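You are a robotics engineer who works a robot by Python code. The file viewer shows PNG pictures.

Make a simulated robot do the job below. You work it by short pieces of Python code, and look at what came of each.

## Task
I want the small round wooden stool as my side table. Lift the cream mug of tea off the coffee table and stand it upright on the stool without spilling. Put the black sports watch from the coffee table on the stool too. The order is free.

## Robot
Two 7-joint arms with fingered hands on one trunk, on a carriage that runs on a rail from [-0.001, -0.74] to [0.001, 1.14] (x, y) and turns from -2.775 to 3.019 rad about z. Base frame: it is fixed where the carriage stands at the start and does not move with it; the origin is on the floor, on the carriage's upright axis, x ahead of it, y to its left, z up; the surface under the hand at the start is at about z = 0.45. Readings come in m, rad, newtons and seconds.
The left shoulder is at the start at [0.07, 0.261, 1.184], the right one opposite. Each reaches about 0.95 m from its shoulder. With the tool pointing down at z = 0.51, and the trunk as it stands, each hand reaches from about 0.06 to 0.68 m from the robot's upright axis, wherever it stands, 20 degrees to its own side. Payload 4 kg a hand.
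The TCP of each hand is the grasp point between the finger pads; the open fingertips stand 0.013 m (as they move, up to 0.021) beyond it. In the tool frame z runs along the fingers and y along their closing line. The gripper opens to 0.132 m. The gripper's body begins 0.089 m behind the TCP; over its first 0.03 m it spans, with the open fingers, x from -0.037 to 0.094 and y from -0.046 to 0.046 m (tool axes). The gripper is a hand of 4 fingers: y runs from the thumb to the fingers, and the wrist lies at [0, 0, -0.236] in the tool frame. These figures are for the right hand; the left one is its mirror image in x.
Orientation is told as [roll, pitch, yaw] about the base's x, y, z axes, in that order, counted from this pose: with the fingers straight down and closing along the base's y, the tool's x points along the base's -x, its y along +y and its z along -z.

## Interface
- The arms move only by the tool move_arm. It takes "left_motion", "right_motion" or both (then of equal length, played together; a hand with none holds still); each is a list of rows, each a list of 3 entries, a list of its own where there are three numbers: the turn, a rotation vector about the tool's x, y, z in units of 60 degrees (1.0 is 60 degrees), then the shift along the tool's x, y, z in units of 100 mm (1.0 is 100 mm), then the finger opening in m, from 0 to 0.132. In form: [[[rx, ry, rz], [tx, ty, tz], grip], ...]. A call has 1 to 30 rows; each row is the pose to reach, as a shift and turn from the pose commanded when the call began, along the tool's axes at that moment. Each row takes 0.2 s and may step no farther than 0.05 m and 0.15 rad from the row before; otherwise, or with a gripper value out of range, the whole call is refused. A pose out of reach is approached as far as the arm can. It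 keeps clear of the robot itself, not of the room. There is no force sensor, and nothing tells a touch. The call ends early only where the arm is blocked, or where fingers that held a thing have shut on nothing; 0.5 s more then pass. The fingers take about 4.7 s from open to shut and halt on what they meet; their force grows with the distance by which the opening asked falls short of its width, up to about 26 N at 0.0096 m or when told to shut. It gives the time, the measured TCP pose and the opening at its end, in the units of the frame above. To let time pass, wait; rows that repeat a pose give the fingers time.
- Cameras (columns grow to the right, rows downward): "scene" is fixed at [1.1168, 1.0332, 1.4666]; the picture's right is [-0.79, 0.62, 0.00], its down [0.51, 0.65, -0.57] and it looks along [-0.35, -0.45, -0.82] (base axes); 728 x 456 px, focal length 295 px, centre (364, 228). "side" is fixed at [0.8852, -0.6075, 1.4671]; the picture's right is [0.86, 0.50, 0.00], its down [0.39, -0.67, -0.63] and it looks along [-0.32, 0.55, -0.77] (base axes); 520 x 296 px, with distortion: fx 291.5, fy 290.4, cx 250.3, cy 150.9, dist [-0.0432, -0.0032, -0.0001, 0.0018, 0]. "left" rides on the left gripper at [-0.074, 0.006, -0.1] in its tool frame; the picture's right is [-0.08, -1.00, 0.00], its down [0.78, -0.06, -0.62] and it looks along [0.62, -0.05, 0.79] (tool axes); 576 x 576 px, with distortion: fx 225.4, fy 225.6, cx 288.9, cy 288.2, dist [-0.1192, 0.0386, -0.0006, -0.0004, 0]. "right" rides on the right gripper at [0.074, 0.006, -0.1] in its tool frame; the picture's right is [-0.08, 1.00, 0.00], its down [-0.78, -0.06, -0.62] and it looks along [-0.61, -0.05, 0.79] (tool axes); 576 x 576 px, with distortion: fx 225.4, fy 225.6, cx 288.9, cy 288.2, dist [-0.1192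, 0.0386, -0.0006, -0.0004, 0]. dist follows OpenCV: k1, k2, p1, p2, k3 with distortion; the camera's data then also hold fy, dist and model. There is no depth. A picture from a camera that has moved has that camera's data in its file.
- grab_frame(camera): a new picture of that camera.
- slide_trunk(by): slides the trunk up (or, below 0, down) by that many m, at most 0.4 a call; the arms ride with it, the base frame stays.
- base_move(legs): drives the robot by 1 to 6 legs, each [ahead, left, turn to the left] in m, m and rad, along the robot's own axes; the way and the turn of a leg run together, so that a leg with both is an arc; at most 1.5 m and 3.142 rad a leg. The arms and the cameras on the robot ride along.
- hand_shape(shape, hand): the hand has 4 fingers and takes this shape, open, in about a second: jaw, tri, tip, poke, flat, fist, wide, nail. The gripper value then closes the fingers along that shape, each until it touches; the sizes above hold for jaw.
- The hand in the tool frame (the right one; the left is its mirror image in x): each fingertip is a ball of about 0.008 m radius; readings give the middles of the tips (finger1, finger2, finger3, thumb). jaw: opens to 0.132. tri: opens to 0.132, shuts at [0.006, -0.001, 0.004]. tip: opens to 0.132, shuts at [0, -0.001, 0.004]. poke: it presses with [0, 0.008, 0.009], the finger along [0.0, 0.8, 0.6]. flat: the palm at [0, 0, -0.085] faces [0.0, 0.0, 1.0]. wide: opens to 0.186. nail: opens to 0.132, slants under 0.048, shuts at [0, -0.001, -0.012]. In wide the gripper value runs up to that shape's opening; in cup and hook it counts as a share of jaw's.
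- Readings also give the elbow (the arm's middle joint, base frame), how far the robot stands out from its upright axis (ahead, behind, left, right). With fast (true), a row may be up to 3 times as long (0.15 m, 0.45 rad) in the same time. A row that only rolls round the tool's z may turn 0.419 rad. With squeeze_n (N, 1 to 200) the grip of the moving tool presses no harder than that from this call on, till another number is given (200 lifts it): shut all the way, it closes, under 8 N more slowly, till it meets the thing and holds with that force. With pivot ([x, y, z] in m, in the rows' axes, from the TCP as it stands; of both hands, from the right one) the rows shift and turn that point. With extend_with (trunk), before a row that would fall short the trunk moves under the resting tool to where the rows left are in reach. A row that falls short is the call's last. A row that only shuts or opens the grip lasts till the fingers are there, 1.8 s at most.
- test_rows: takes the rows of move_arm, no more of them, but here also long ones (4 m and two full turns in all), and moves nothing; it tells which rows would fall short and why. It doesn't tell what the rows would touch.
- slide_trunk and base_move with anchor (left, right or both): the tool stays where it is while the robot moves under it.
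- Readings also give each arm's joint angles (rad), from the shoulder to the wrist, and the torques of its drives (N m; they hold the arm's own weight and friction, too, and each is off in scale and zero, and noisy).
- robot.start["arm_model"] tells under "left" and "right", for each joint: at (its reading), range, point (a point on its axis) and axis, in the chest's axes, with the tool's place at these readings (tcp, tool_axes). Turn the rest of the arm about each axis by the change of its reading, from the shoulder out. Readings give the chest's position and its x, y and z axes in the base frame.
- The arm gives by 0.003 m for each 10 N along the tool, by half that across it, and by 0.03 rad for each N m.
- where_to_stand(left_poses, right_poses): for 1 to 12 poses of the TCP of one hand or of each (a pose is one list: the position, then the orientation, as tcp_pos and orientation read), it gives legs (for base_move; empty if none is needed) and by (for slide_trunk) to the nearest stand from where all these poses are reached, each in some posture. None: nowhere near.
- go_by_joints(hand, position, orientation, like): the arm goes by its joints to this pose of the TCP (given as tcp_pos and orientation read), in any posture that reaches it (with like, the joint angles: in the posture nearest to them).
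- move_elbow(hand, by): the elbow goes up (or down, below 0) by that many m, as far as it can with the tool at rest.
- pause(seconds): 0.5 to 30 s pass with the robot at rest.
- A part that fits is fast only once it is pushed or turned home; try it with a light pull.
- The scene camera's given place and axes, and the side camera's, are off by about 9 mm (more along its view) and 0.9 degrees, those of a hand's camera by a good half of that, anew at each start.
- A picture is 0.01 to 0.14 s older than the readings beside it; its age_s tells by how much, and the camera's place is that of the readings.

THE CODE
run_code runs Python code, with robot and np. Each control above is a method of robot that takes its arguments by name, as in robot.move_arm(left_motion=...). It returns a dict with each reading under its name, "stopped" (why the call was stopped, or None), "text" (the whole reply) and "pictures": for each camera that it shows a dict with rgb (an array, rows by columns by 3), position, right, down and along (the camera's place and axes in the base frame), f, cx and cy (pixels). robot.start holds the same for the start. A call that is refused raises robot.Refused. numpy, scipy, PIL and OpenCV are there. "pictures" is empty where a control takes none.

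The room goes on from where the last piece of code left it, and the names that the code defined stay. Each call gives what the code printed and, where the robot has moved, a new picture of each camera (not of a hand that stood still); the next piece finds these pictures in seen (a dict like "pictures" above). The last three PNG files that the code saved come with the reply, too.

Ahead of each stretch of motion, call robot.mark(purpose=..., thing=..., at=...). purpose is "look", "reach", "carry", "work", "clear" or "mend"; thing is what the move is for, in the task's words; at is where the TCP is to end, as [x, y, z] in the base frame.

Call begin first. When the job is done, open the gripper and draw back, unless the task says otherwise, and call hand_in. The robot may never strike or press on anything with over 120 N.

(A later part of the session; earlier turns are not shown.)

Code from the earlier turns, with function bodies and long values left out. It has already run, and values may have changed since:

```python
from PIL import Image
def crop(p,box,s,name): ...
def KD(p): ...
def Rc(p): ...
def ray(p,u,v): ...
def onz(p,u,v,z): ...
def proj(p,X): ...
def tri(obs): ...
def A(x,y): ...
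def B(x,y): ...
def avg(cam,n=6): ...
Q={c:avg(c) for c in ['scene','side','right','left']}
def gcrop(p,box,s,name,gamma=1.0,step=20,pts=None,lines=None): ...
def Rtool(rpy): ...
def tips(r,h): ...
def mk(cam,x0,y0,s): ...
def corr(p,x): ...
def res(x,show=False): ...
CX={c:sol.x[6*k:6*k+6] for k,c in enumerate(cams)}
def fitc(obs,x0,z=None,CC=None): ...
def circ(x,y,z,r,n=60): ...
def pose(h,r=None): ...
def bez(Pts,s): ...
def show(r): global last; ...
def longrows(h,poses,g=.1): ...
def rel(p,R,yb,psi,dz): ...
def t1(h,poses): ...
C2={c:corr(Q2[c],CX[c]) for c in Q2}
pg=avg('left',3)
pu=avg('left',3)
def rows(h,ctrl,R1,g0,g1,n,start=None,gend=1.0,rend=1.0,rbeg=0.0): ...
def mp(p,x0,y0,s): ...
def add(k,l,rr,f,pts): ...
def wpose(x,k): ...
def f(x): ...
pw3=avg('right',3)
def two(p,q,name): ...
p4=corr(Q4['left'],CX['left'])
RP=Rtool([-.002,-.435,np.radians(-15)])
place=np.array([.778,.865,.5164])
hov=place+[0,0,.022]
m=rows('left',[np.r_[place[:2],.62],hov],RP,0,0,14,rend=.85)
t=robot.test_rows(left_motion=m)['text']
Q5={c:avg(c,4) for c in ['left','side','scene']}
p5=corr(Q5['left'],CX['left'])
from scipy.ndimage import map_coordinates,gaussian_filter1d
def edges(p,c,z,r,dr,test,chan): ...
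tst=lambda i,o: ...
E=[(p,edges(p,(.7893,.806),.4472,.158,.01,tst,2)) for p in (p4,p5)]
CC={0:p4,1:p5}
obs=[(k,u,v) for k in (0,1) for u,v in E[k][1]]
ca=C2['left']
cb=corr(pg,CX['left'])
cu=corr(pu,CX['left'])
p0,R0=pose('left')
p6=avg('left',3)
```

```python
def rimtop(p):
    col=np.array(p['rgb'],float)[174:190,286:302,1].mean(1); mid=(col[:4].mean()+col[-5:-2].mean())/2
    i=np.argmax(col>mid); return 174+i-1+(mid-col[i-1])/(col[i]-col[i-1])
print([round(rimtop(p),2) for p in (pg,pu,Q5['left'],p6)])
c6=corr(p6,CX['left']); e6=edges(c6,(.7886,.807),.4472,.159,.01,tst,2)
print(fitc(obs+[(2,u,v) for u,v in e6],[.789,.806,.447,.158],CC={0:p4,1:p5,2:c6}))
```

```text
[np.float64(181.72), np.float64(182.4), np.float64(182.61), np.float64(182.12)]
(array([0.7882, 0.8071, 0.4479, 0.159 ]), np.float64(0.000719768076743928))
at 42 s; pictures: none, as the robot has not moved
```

```python
p0,R0=pose('left'); back=np.array([.69,.89,.655])
robot.mark(purpose='clear',thing='cream mug of tea',at=back.tolist())
r=robot.move_arm(left_motion=[[[0,0,0],[0,0,0],.108]]); last=r
print(r['stopped'],r['left_opening'],r['left_fingertips'],r['left_joint torques'])
ft=np.array(r['left_fingertips'])
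if ft[:3,1].min()>.05 and ft[3,1]<-.057:
    show(robot.move_arm(left_motion=rows('left',[p0-.08*R0[:,2],back],None,.108,.108,8)))
```

```text
None 0.1082 [[-0.0226, 0.0611, 0.0066], [-0.0003, 0.0621, 0.0055], [0.0224, 0.0622, 0.0064], [0.0003, -0.0631, 0.0036]] [21.6, -0.89, 0.98, 7.91, -0.95, 0.42, 0.03]
t: 45.9
left_tcp_pos: [0.688, 0.8907, 0.6555]
left_orientation: [0.001, -0.438, -0.266]
left_opening: 0.1082
left_shape: jaw
left_fingertips: [[-0.0226, 0.0611, 0.0066], [-0.0003, 0.0621, 0.0055], [0.0224, 0.0622, 0.0064], [0.0003, -0.0631, 0.0036]]
left_joint angles: [0.524, 0.049, -0.229, 1.609, 0.176, -1.669, 1.574]
left_joint torques: [18.11, -0.27, 1.08, 7.01, -0.67, 0.31, -0.02]
left_elbow: [0.2879, 0.9275, 0.7273]
right_tcp_pos: [0.5995, 0.19, 0.5656]
right_orientation: [0.001, -0.004, -0.348]
right_opening: 0.048
right_shape: jaw
right_fingertips: [[0.023, 0.0273, 0.005], [0.0, 0.0349, 0.0055], [-0.0228, 0.0249, 0.0052], [0.0003, -0.0375, 0.0032]]
right_joint angles: [0.623, 0.745, -0.677, 1.421, 0.918, -1.585, -0.859]
right_joint torques: [12.74, 7.85, 8.16, 4.2, -0.65, 0.15, -0.01]
right_elbow: [0.2576, 0.1562, 0.8164]
left joints allow a turn about the tool's z of: [5.585, -1.222]
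trunk travel left (down, up): [-0.511, 0.429]
robot x, y, heading: [-0.0029, 0.6591, 0.004]
stands out: [0.739, 0.218, 0.695, 1.605]
chest position: [0.0001, 0.6548, 1.0345]
chest axes: [[1.0, -0.0008, 0.0], [0.0008, 1.0, 0.0], [0.0, 0.0, 1.0]]
at 46 s; pictures: scene, left, side
```

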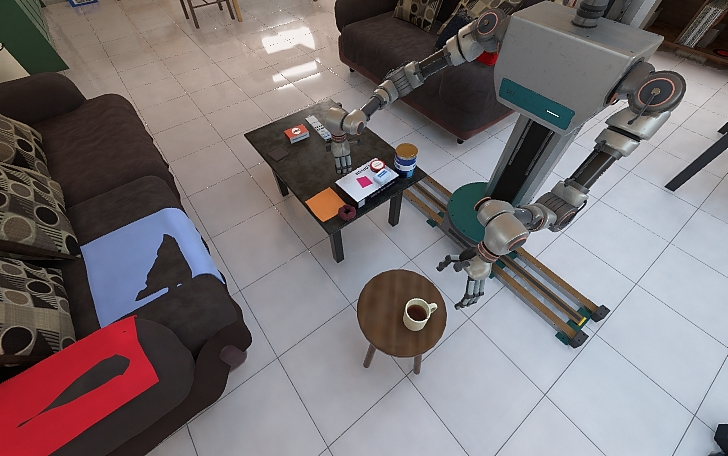

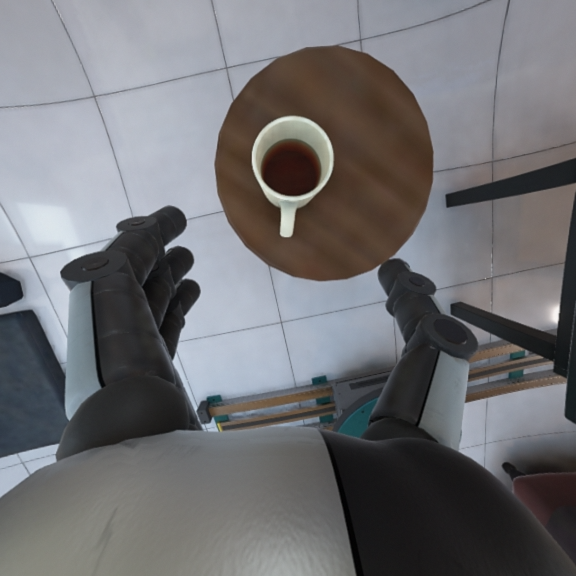

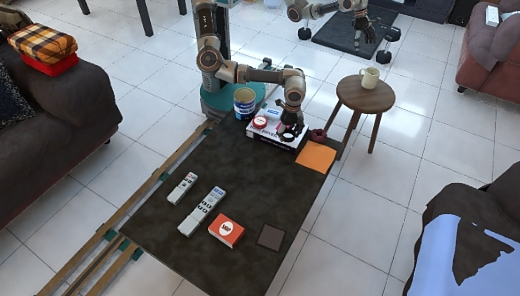

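```python
wp=np.array([.768,.745,.4655])
robot.mark(purpose='carry',thing='black sports watch',at=wp.tolist())
show(robot.base_move(legs=[[0,0,.72]]))
RW=Rtool([-.002,.002,np.radians(70)])
m=rows('right',[np.r_[wp[:2],.545],wp],RW,0,0,12,rend=.78)
print(robot.test_rows(right_motion=m)['text'])
pw5=avg('right',3); two(pw3,pw5,'a.png')
```

```text
t: 48.3
left_tcp_pos: [0.3667, 1.2825, 0.6548]
left_orientation: [0.002, -0.439, 0.451]
left_opening: 0.1082
left_shape: jaw
left_fingertips: [[-0.0226, 0.0611, 0.0066], [-0.0003, 0.0621, 0.0055], [0.0224, 0.0622, 0.0064], [0.0003, -0.0631, 0.0036]]
left_joint angles: [0.525, 0.049, -0.229, 1.607, 0.176, -1.669, 1.574]
left_joint torques: [18.18, -0.27, 0.95, 7.03, -0.9, 0.39, 0.04]
left_elbow: [0.0337, 1.0472, 0.7271]
right_tcp_pos: [0.7584, 0.6967, 0.5654]
right_orientation: [0.002, -0.003, 0.366]
right_opening: 0.048
right_shape: jaw
right_fingertips: [[0.023, 0.0273, 0.005], [0.0, 0.0349, 0.0055], [-0.0228, 0.0249, 0.0052], [0.0003, -0.0375, 0.0032]]
right_joint angles: [0.623, 0.744, -0.679, 1.421, 0.918, -1.587, -0.859]
right_joint torques: [12.25, 8.31, 8.41, 4.34, -0.55, 0.26, -0.09]
right_elbow: [0.521, 0.449, 0.8148]
trunk travel left (down, up): [-0.511, 0.429]
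robot x, y, heading: [0.0042, 0.6561, 0.712]
stands out: [0.739, 1.147, 0.604, 1.29]
chest position: [0.0002, 0.6545, 1.0345]
chest axes: [[0.7547, 0.6561, 0.0], [-0.6561, 0.7547, 0.0003], [0.0002, -0.0003, 1.0]]
every row is in reach
right fingertips at the last pose, as now bent (base frame): [[0.735, 0.734, 0.461], [0.736, 0.758, 0.461], [0.753, 0.776, 0.461], [0.803, 0.733, 0.463]]
right [0. 0. 0.]
at 48 s; pictures: scene, right, left, side, a.png
```

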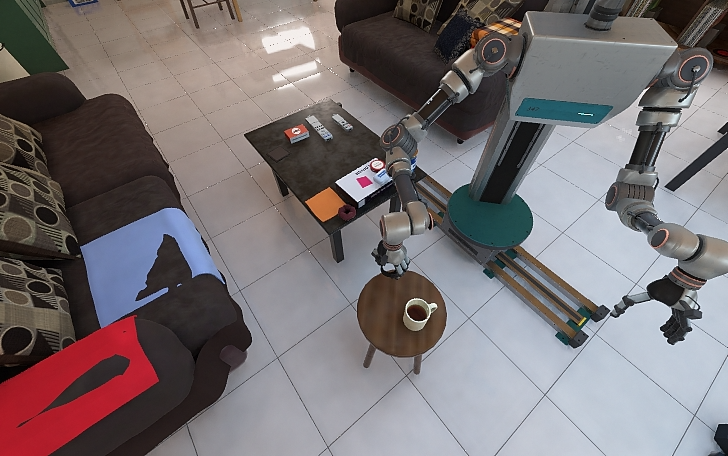

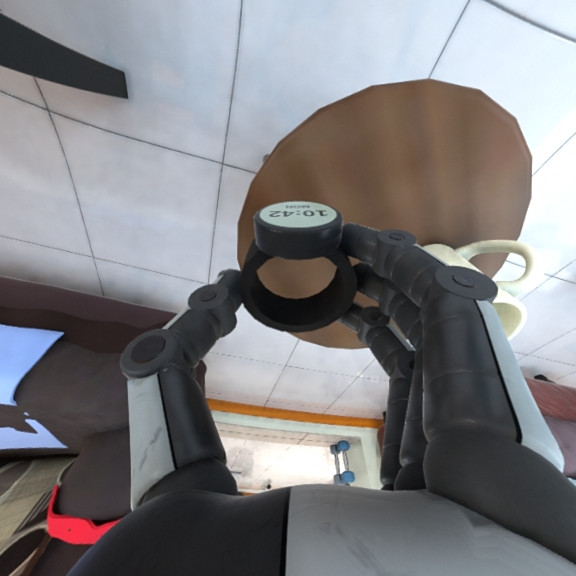

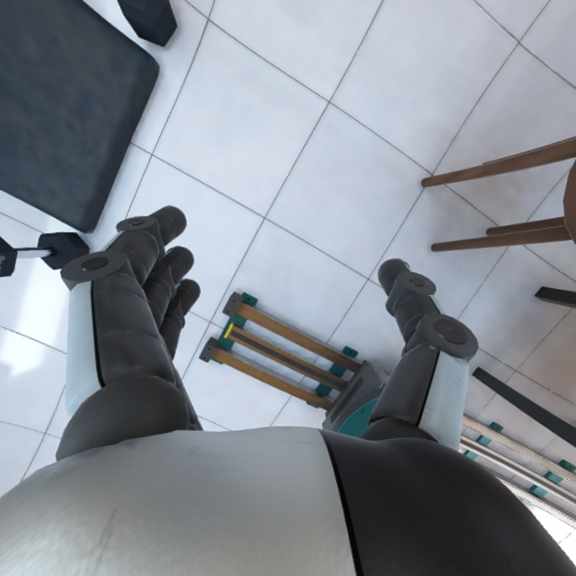

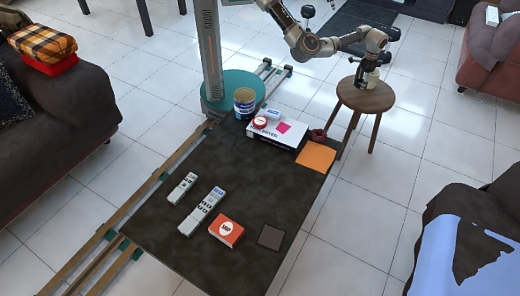

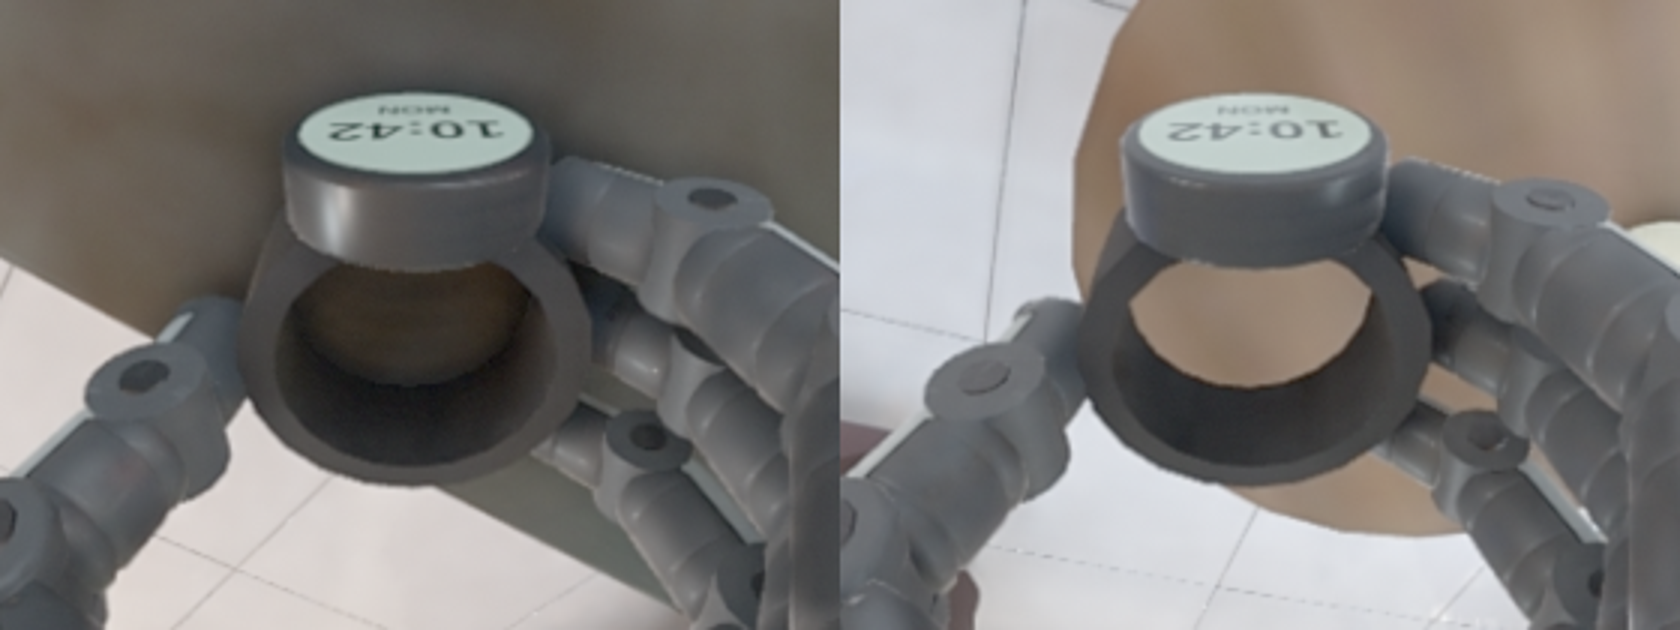

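```python
wp[2]=.466
show(robot.move_arm(right_motion=rows('right',[np.r_[wp[:2],.545],wp],RW,0,0,12,rend=.78)))
pw6=avg('right',3); two(pw5,pw6,'a.png')
gcrop(avg('side',4),(330,45,400,120),12,'b.png',.8)
```

```text
t: 51.2
left_tcp_pos: [0.3662, 1.2829, 0.6547]
left_orientation: [0.002, -0.439, 0.451]
left_opening: 0.1082
left_shape: jaw
left_fingertips: [[-0.0226, 0.0611, 0.0066], [-0.0003, 0.0621, 0.0055], [0.0224, 0.0622, 0.0064], [0.0003, -0.0631, 0.0036]]
left_joint angles: [0.525, 0.049, -0.229, 1.607, 0.176, -1.669, 1.574]
left_joint torques: [17.58, -0.05, 0.98, 7.11, -0.75, 0.49, 0.02]
left_elbow: [0.0337, 1.0472, 0.7271]
right_tcp_pos: [0.7689, 0.7464, 0.4672]
right_orientation: [-0.006, 0.003, 1.223]
right_opening: 0.048
right_shape: jaw
right_fingertips: [[0.023, 0.0273, 0.005], [0.0, 0.0349, 0.0055], [-0.0228, 0.0249, 0.0052], [0.0003, -0.0375, 0.0032]]
right_joint angles: [0.763, 0.552, -0.937, 0.969, 0.937, -1.306, -1.792]
right_joint torques: [14.47, 5.82, 6.28, 3.13, -0.68, 0.15, -0.02]
right_elbow: [0.5213, 0.5311, 0.8098]
right joints allow a turn about the tool's z of: [5.236, -1.222]
trunk travel left (down, up): [-0.511, 0.429]
robot x, y, heading: [0.0042, 0.6561, 0.712]
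stands out: [0.739, 1.147, 0.604, 1.29]
chest position: [0.0, 0.6548, 1.0345]
chest axes: [[0.7544, 0.6564, 0.0001], [-0.6564, 0.7544, 0.0], [-0.0001, 0.0, 1.0]]
right [0. 0. 0.]
side [0. 0. 0.]
at 51 s; pictures: scene, right, side, a.png, b.png
```

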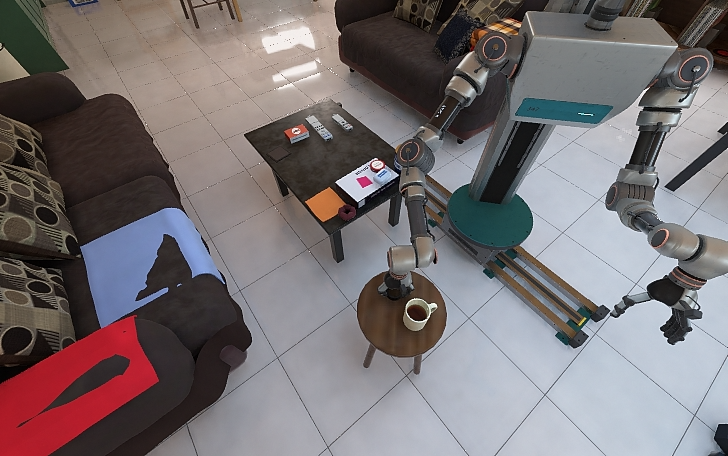

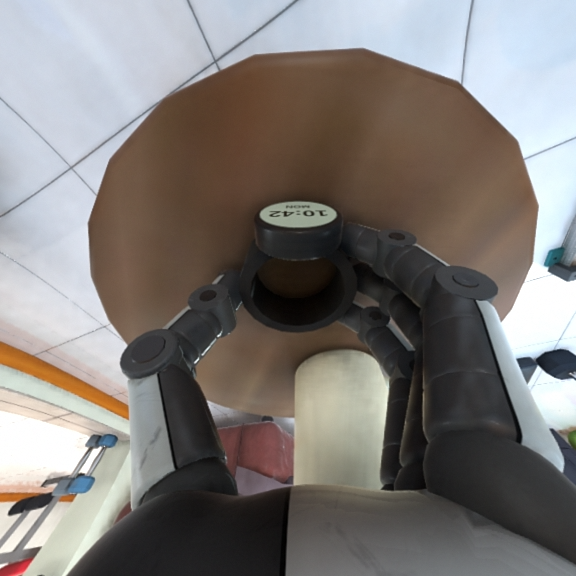

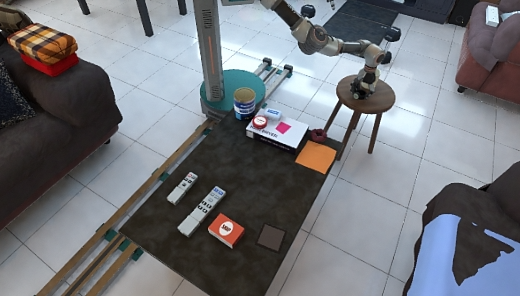

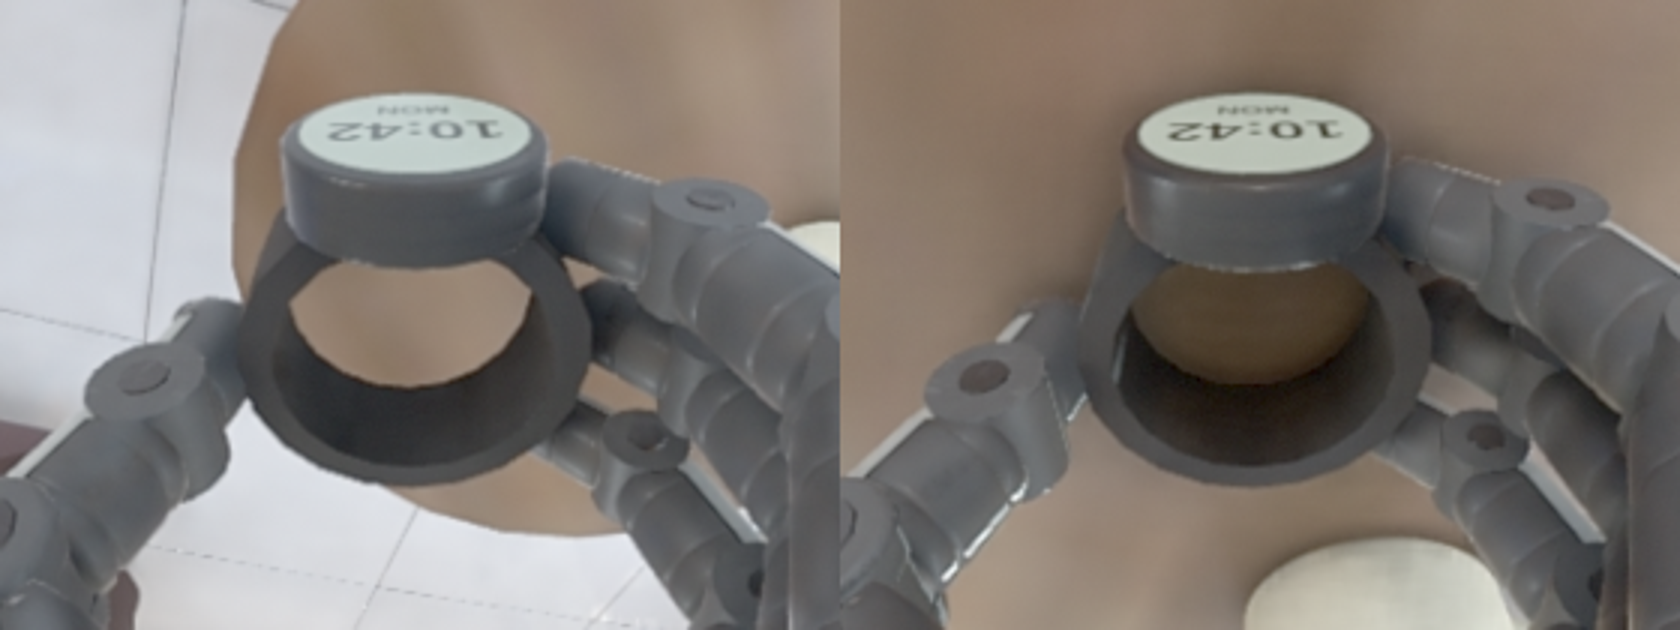

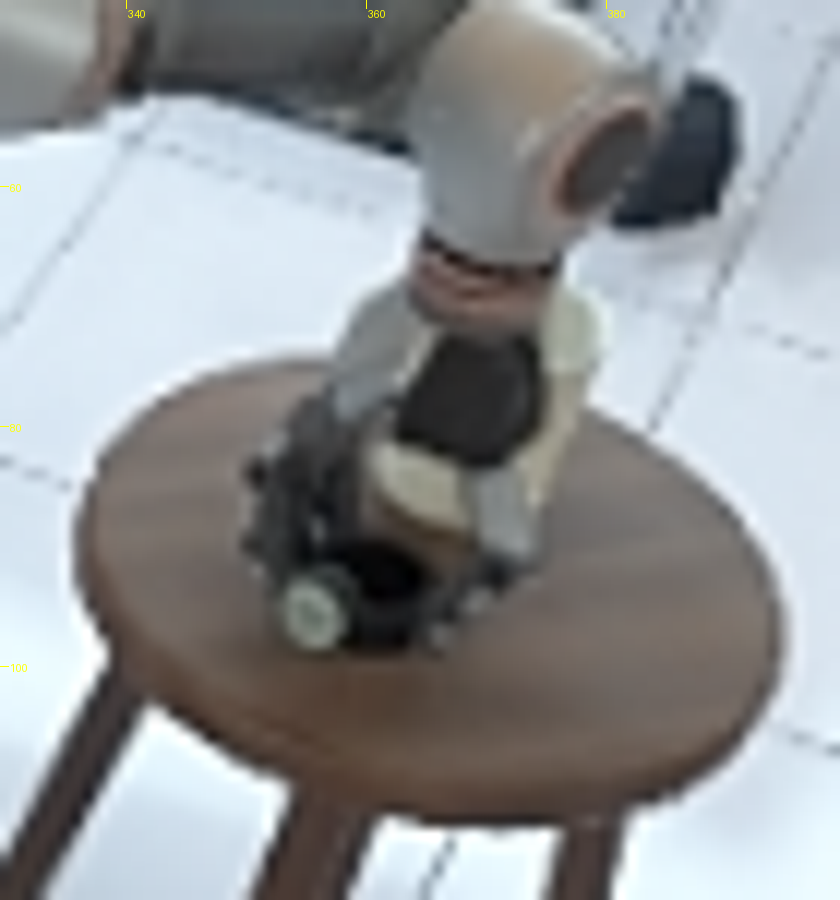

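```python
p0,R0=pose('right'); back=np.array([.67,.66,.64])
robot.mark(purpose='clear',thing='black sports watch',at=back.tolist())
r=robot.move_arm(right_motion=[[[0,0,0],[0,0,0],.088]]); last=r
print(r['stopped'],r['right_opening'],r['right_fingertips'])
ft=np.array(r['right_fingertips']); p0,R0=pose('right')
m=rows('right',[p0+[0,0,.09],p0+[0,0,.15],back],None,.088,.088,10)
if ft[:3,1].min()>.04 and ft[3,1]<-.047:
    show(robot.move_arm(right_motion=m))
F={c:avg(c,4) for c in ['scene','side','right']}
gcrop(F['scene'],(340,255,470,390),7,'a.png',.8)
Image.fromarray(np.hstack([Q['scene']['rgb'][90:390,235:455],F['scene']['rgb'][90:390,235:455]]).astype(np.uint8)).resize((1540,1050),Image.BICUBIC).save('b.png')
Image.fromarray(np.hstack([Q['side']['rgb'][50:296,150:410],F['side']['rgb'][50:296,150:410]]).astype(np.uint8)).resize((1560,738),Image.BICUBIC).save('c.png')
```

```text
None 0.0861 [[0.0226, 0.0502, 0.0054], [0.0002, 0.0517, 0.0057], [-0.0228, 0.0522, 0.0051], [0.0004, -0.054, 0.0041]]
t: 55.1
left_tcp_pos: [0.3662, 1.2829, 0.6547]
left_orientation: [0.002, -0.439, 0.451]
left_opening: 0.1082
left_shape: jaw
left_fingertips: [[-0.0226, 0.0611, 0.0066], [-0.0003, 0.0621, 0.0055], [0.0224, 0.0622, 0.0064], [0.0003, -0.0631, 0.0036]]
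left_joint angles: [0.525, 0.049, -0.229, 1.607, 0.176, -1.669, 1.574]
left_joint torques: [17.84, 0.23, 1.04, 7.02, -0.87, 0.39, 0.03]
left_elbow: [0.0337, 1.0472, 0.7271]
right_tcp_pos: [0.6706, 0.6598, 0.6389]
right_orientation: [-0.006, 0.003, 1.222]
right_opening: 0.0862
right_shape: jaw
right_fingertips: [[0.0238, 0.0532, 0.0065], [0.0002, 0.0517, 0.0057], [-0.0228, 0.0522, 0.0051], [0.0004, -0.054, 0.0041]]
right_joint angles: [0.52, 1.045, -0.712, 1.967, 1.101, -1.635, -1.386]
right_joint torques: [9.02, 10.06, 9.54, 2.84, -0.5, -0.02, -0.11]
right_elbow: [0.5224, 0.3477, 0.8661]
right joints allow a turn about the tool's z of: [4.538, -1.571]
trunk travel left (down, up): [-0.511, 0.429]
robot x, y, heading: [0.0042, 0.6561, 0.712]
stands out: [0.739, 1.147, 0.604, 1.29]
chest position: [0.0001, 0.6548, 1.0345]
chest axes: [[0.7544, 0.6565, 0.0001], [-0.6565, 0.7544, 0.0], [0.0, -0.0001, 1.0]]
scene [0. 0. 0.]
side [0. 0. 0.]
right [0. 0. 0.]
at 55 s; pictures: scene, right, side, a.png, b.png, c.png
```

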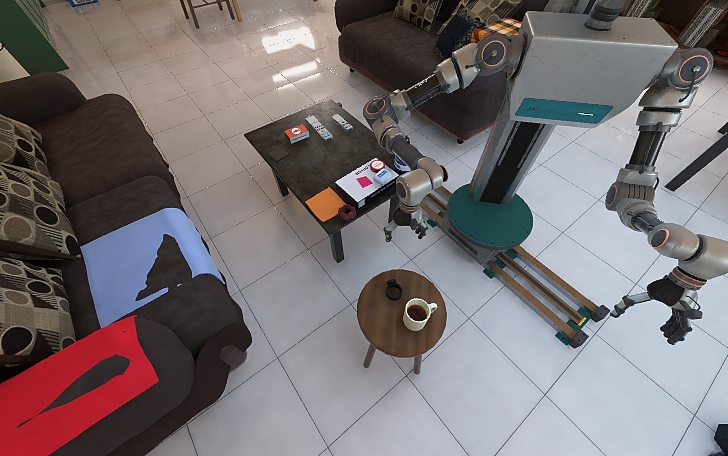

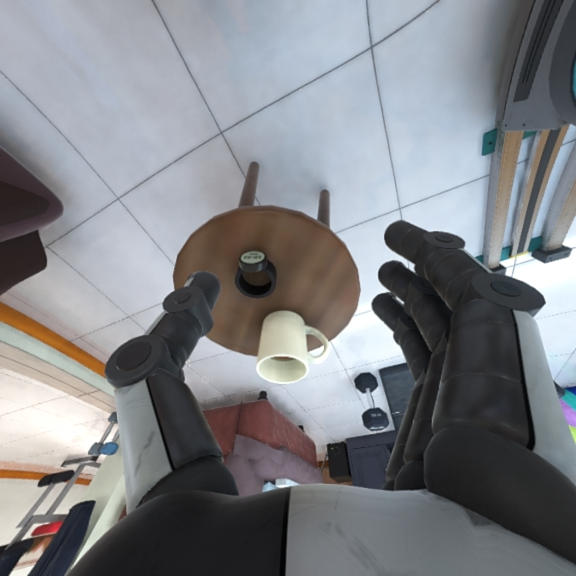

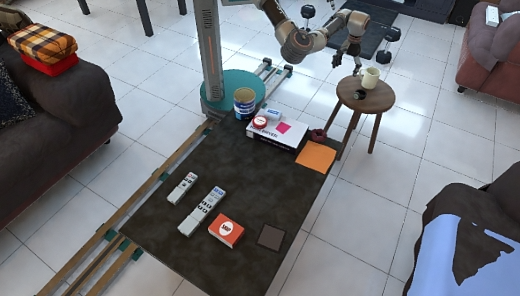

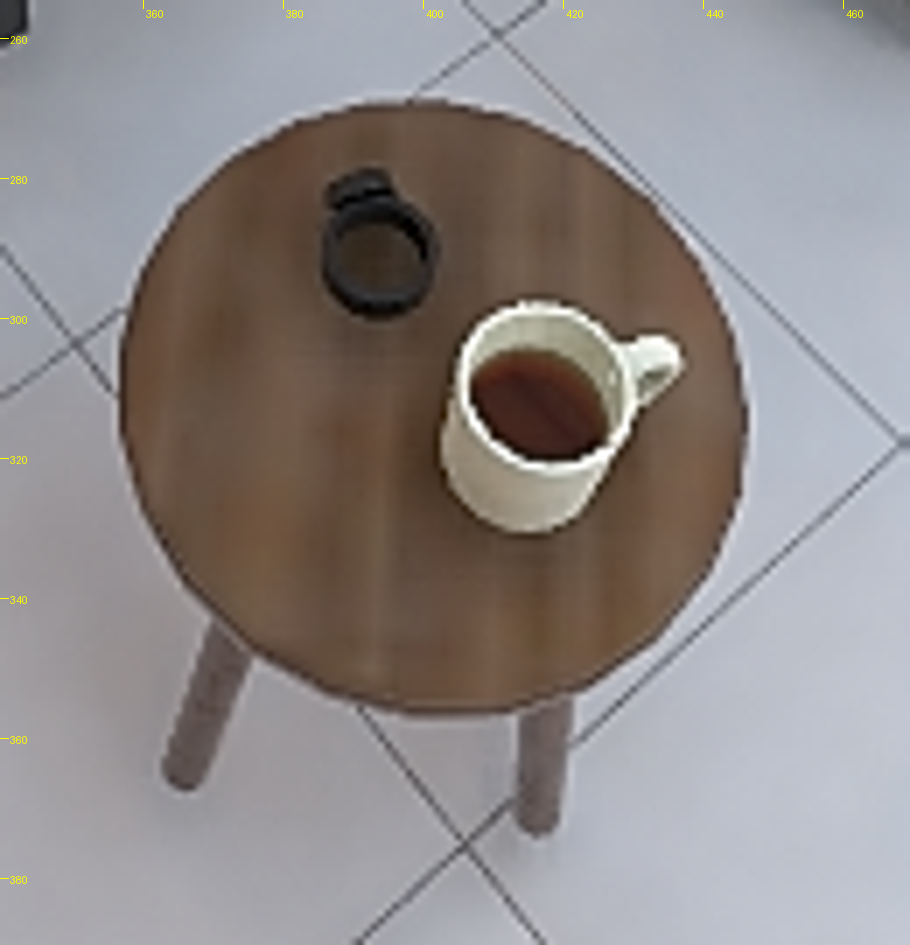

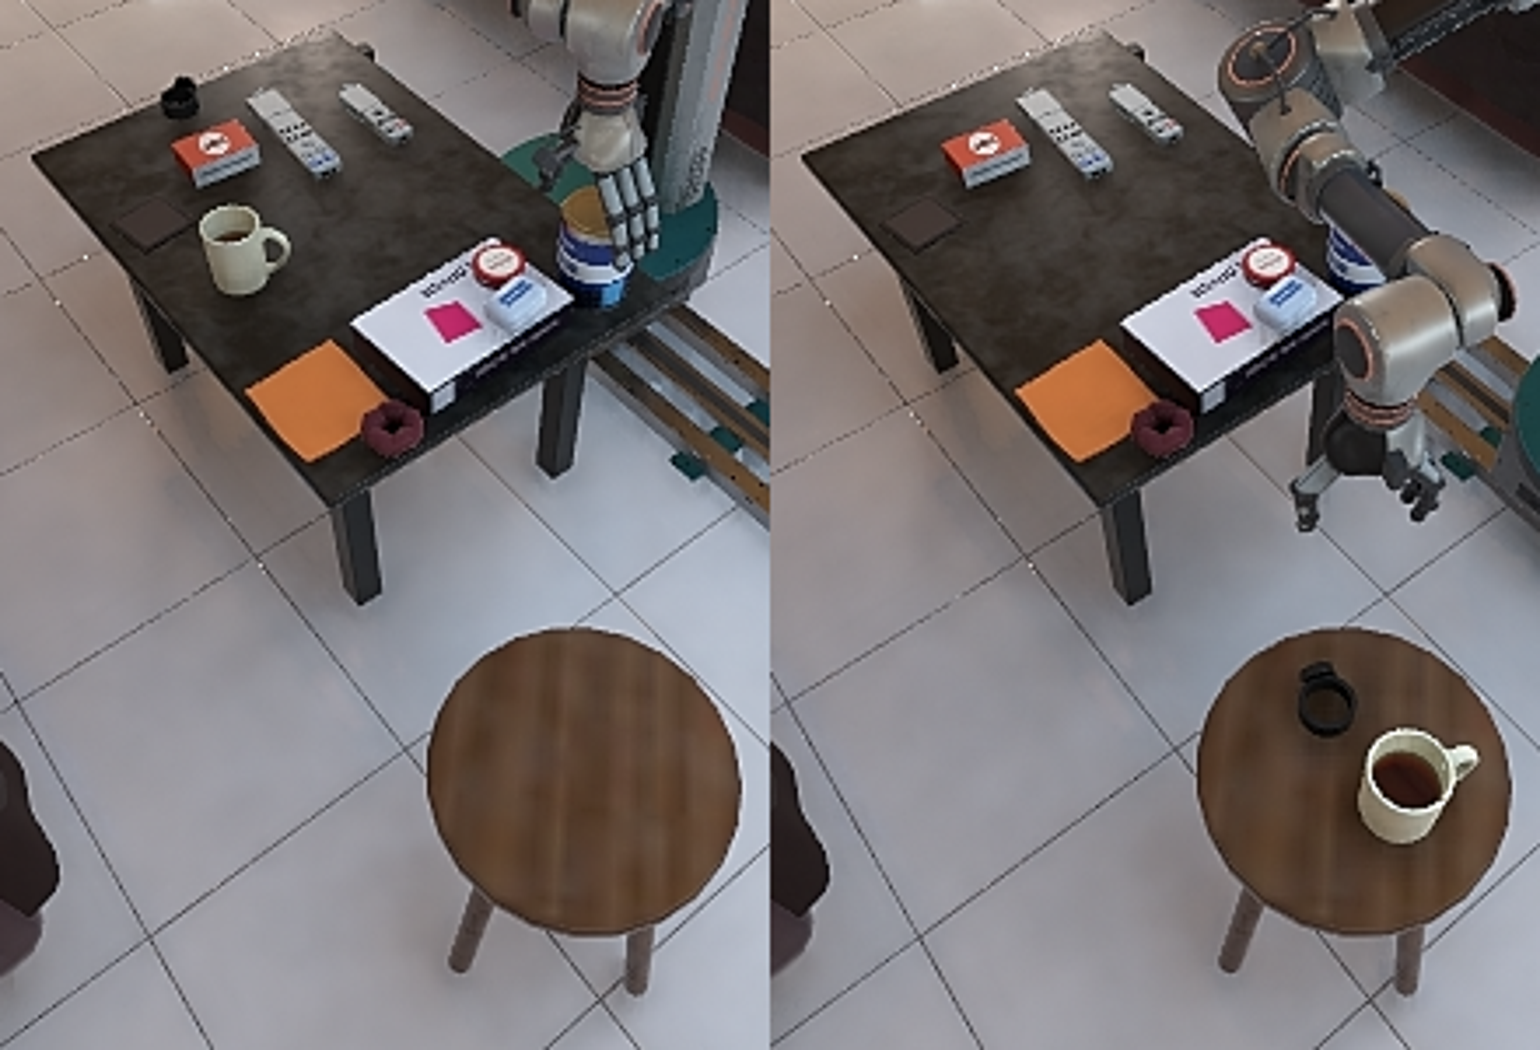

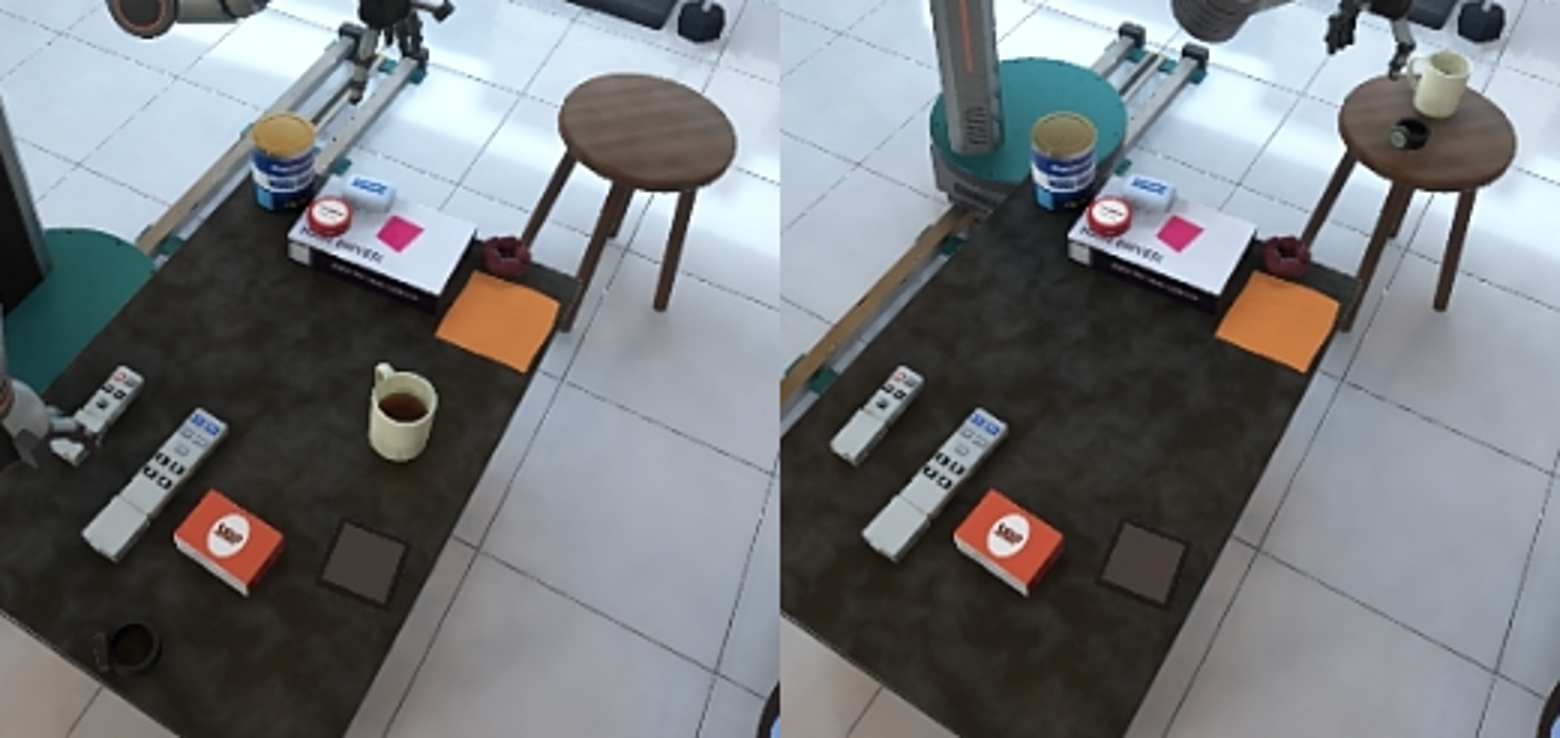

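Request:
hand_in()

```text
Handed in.
```

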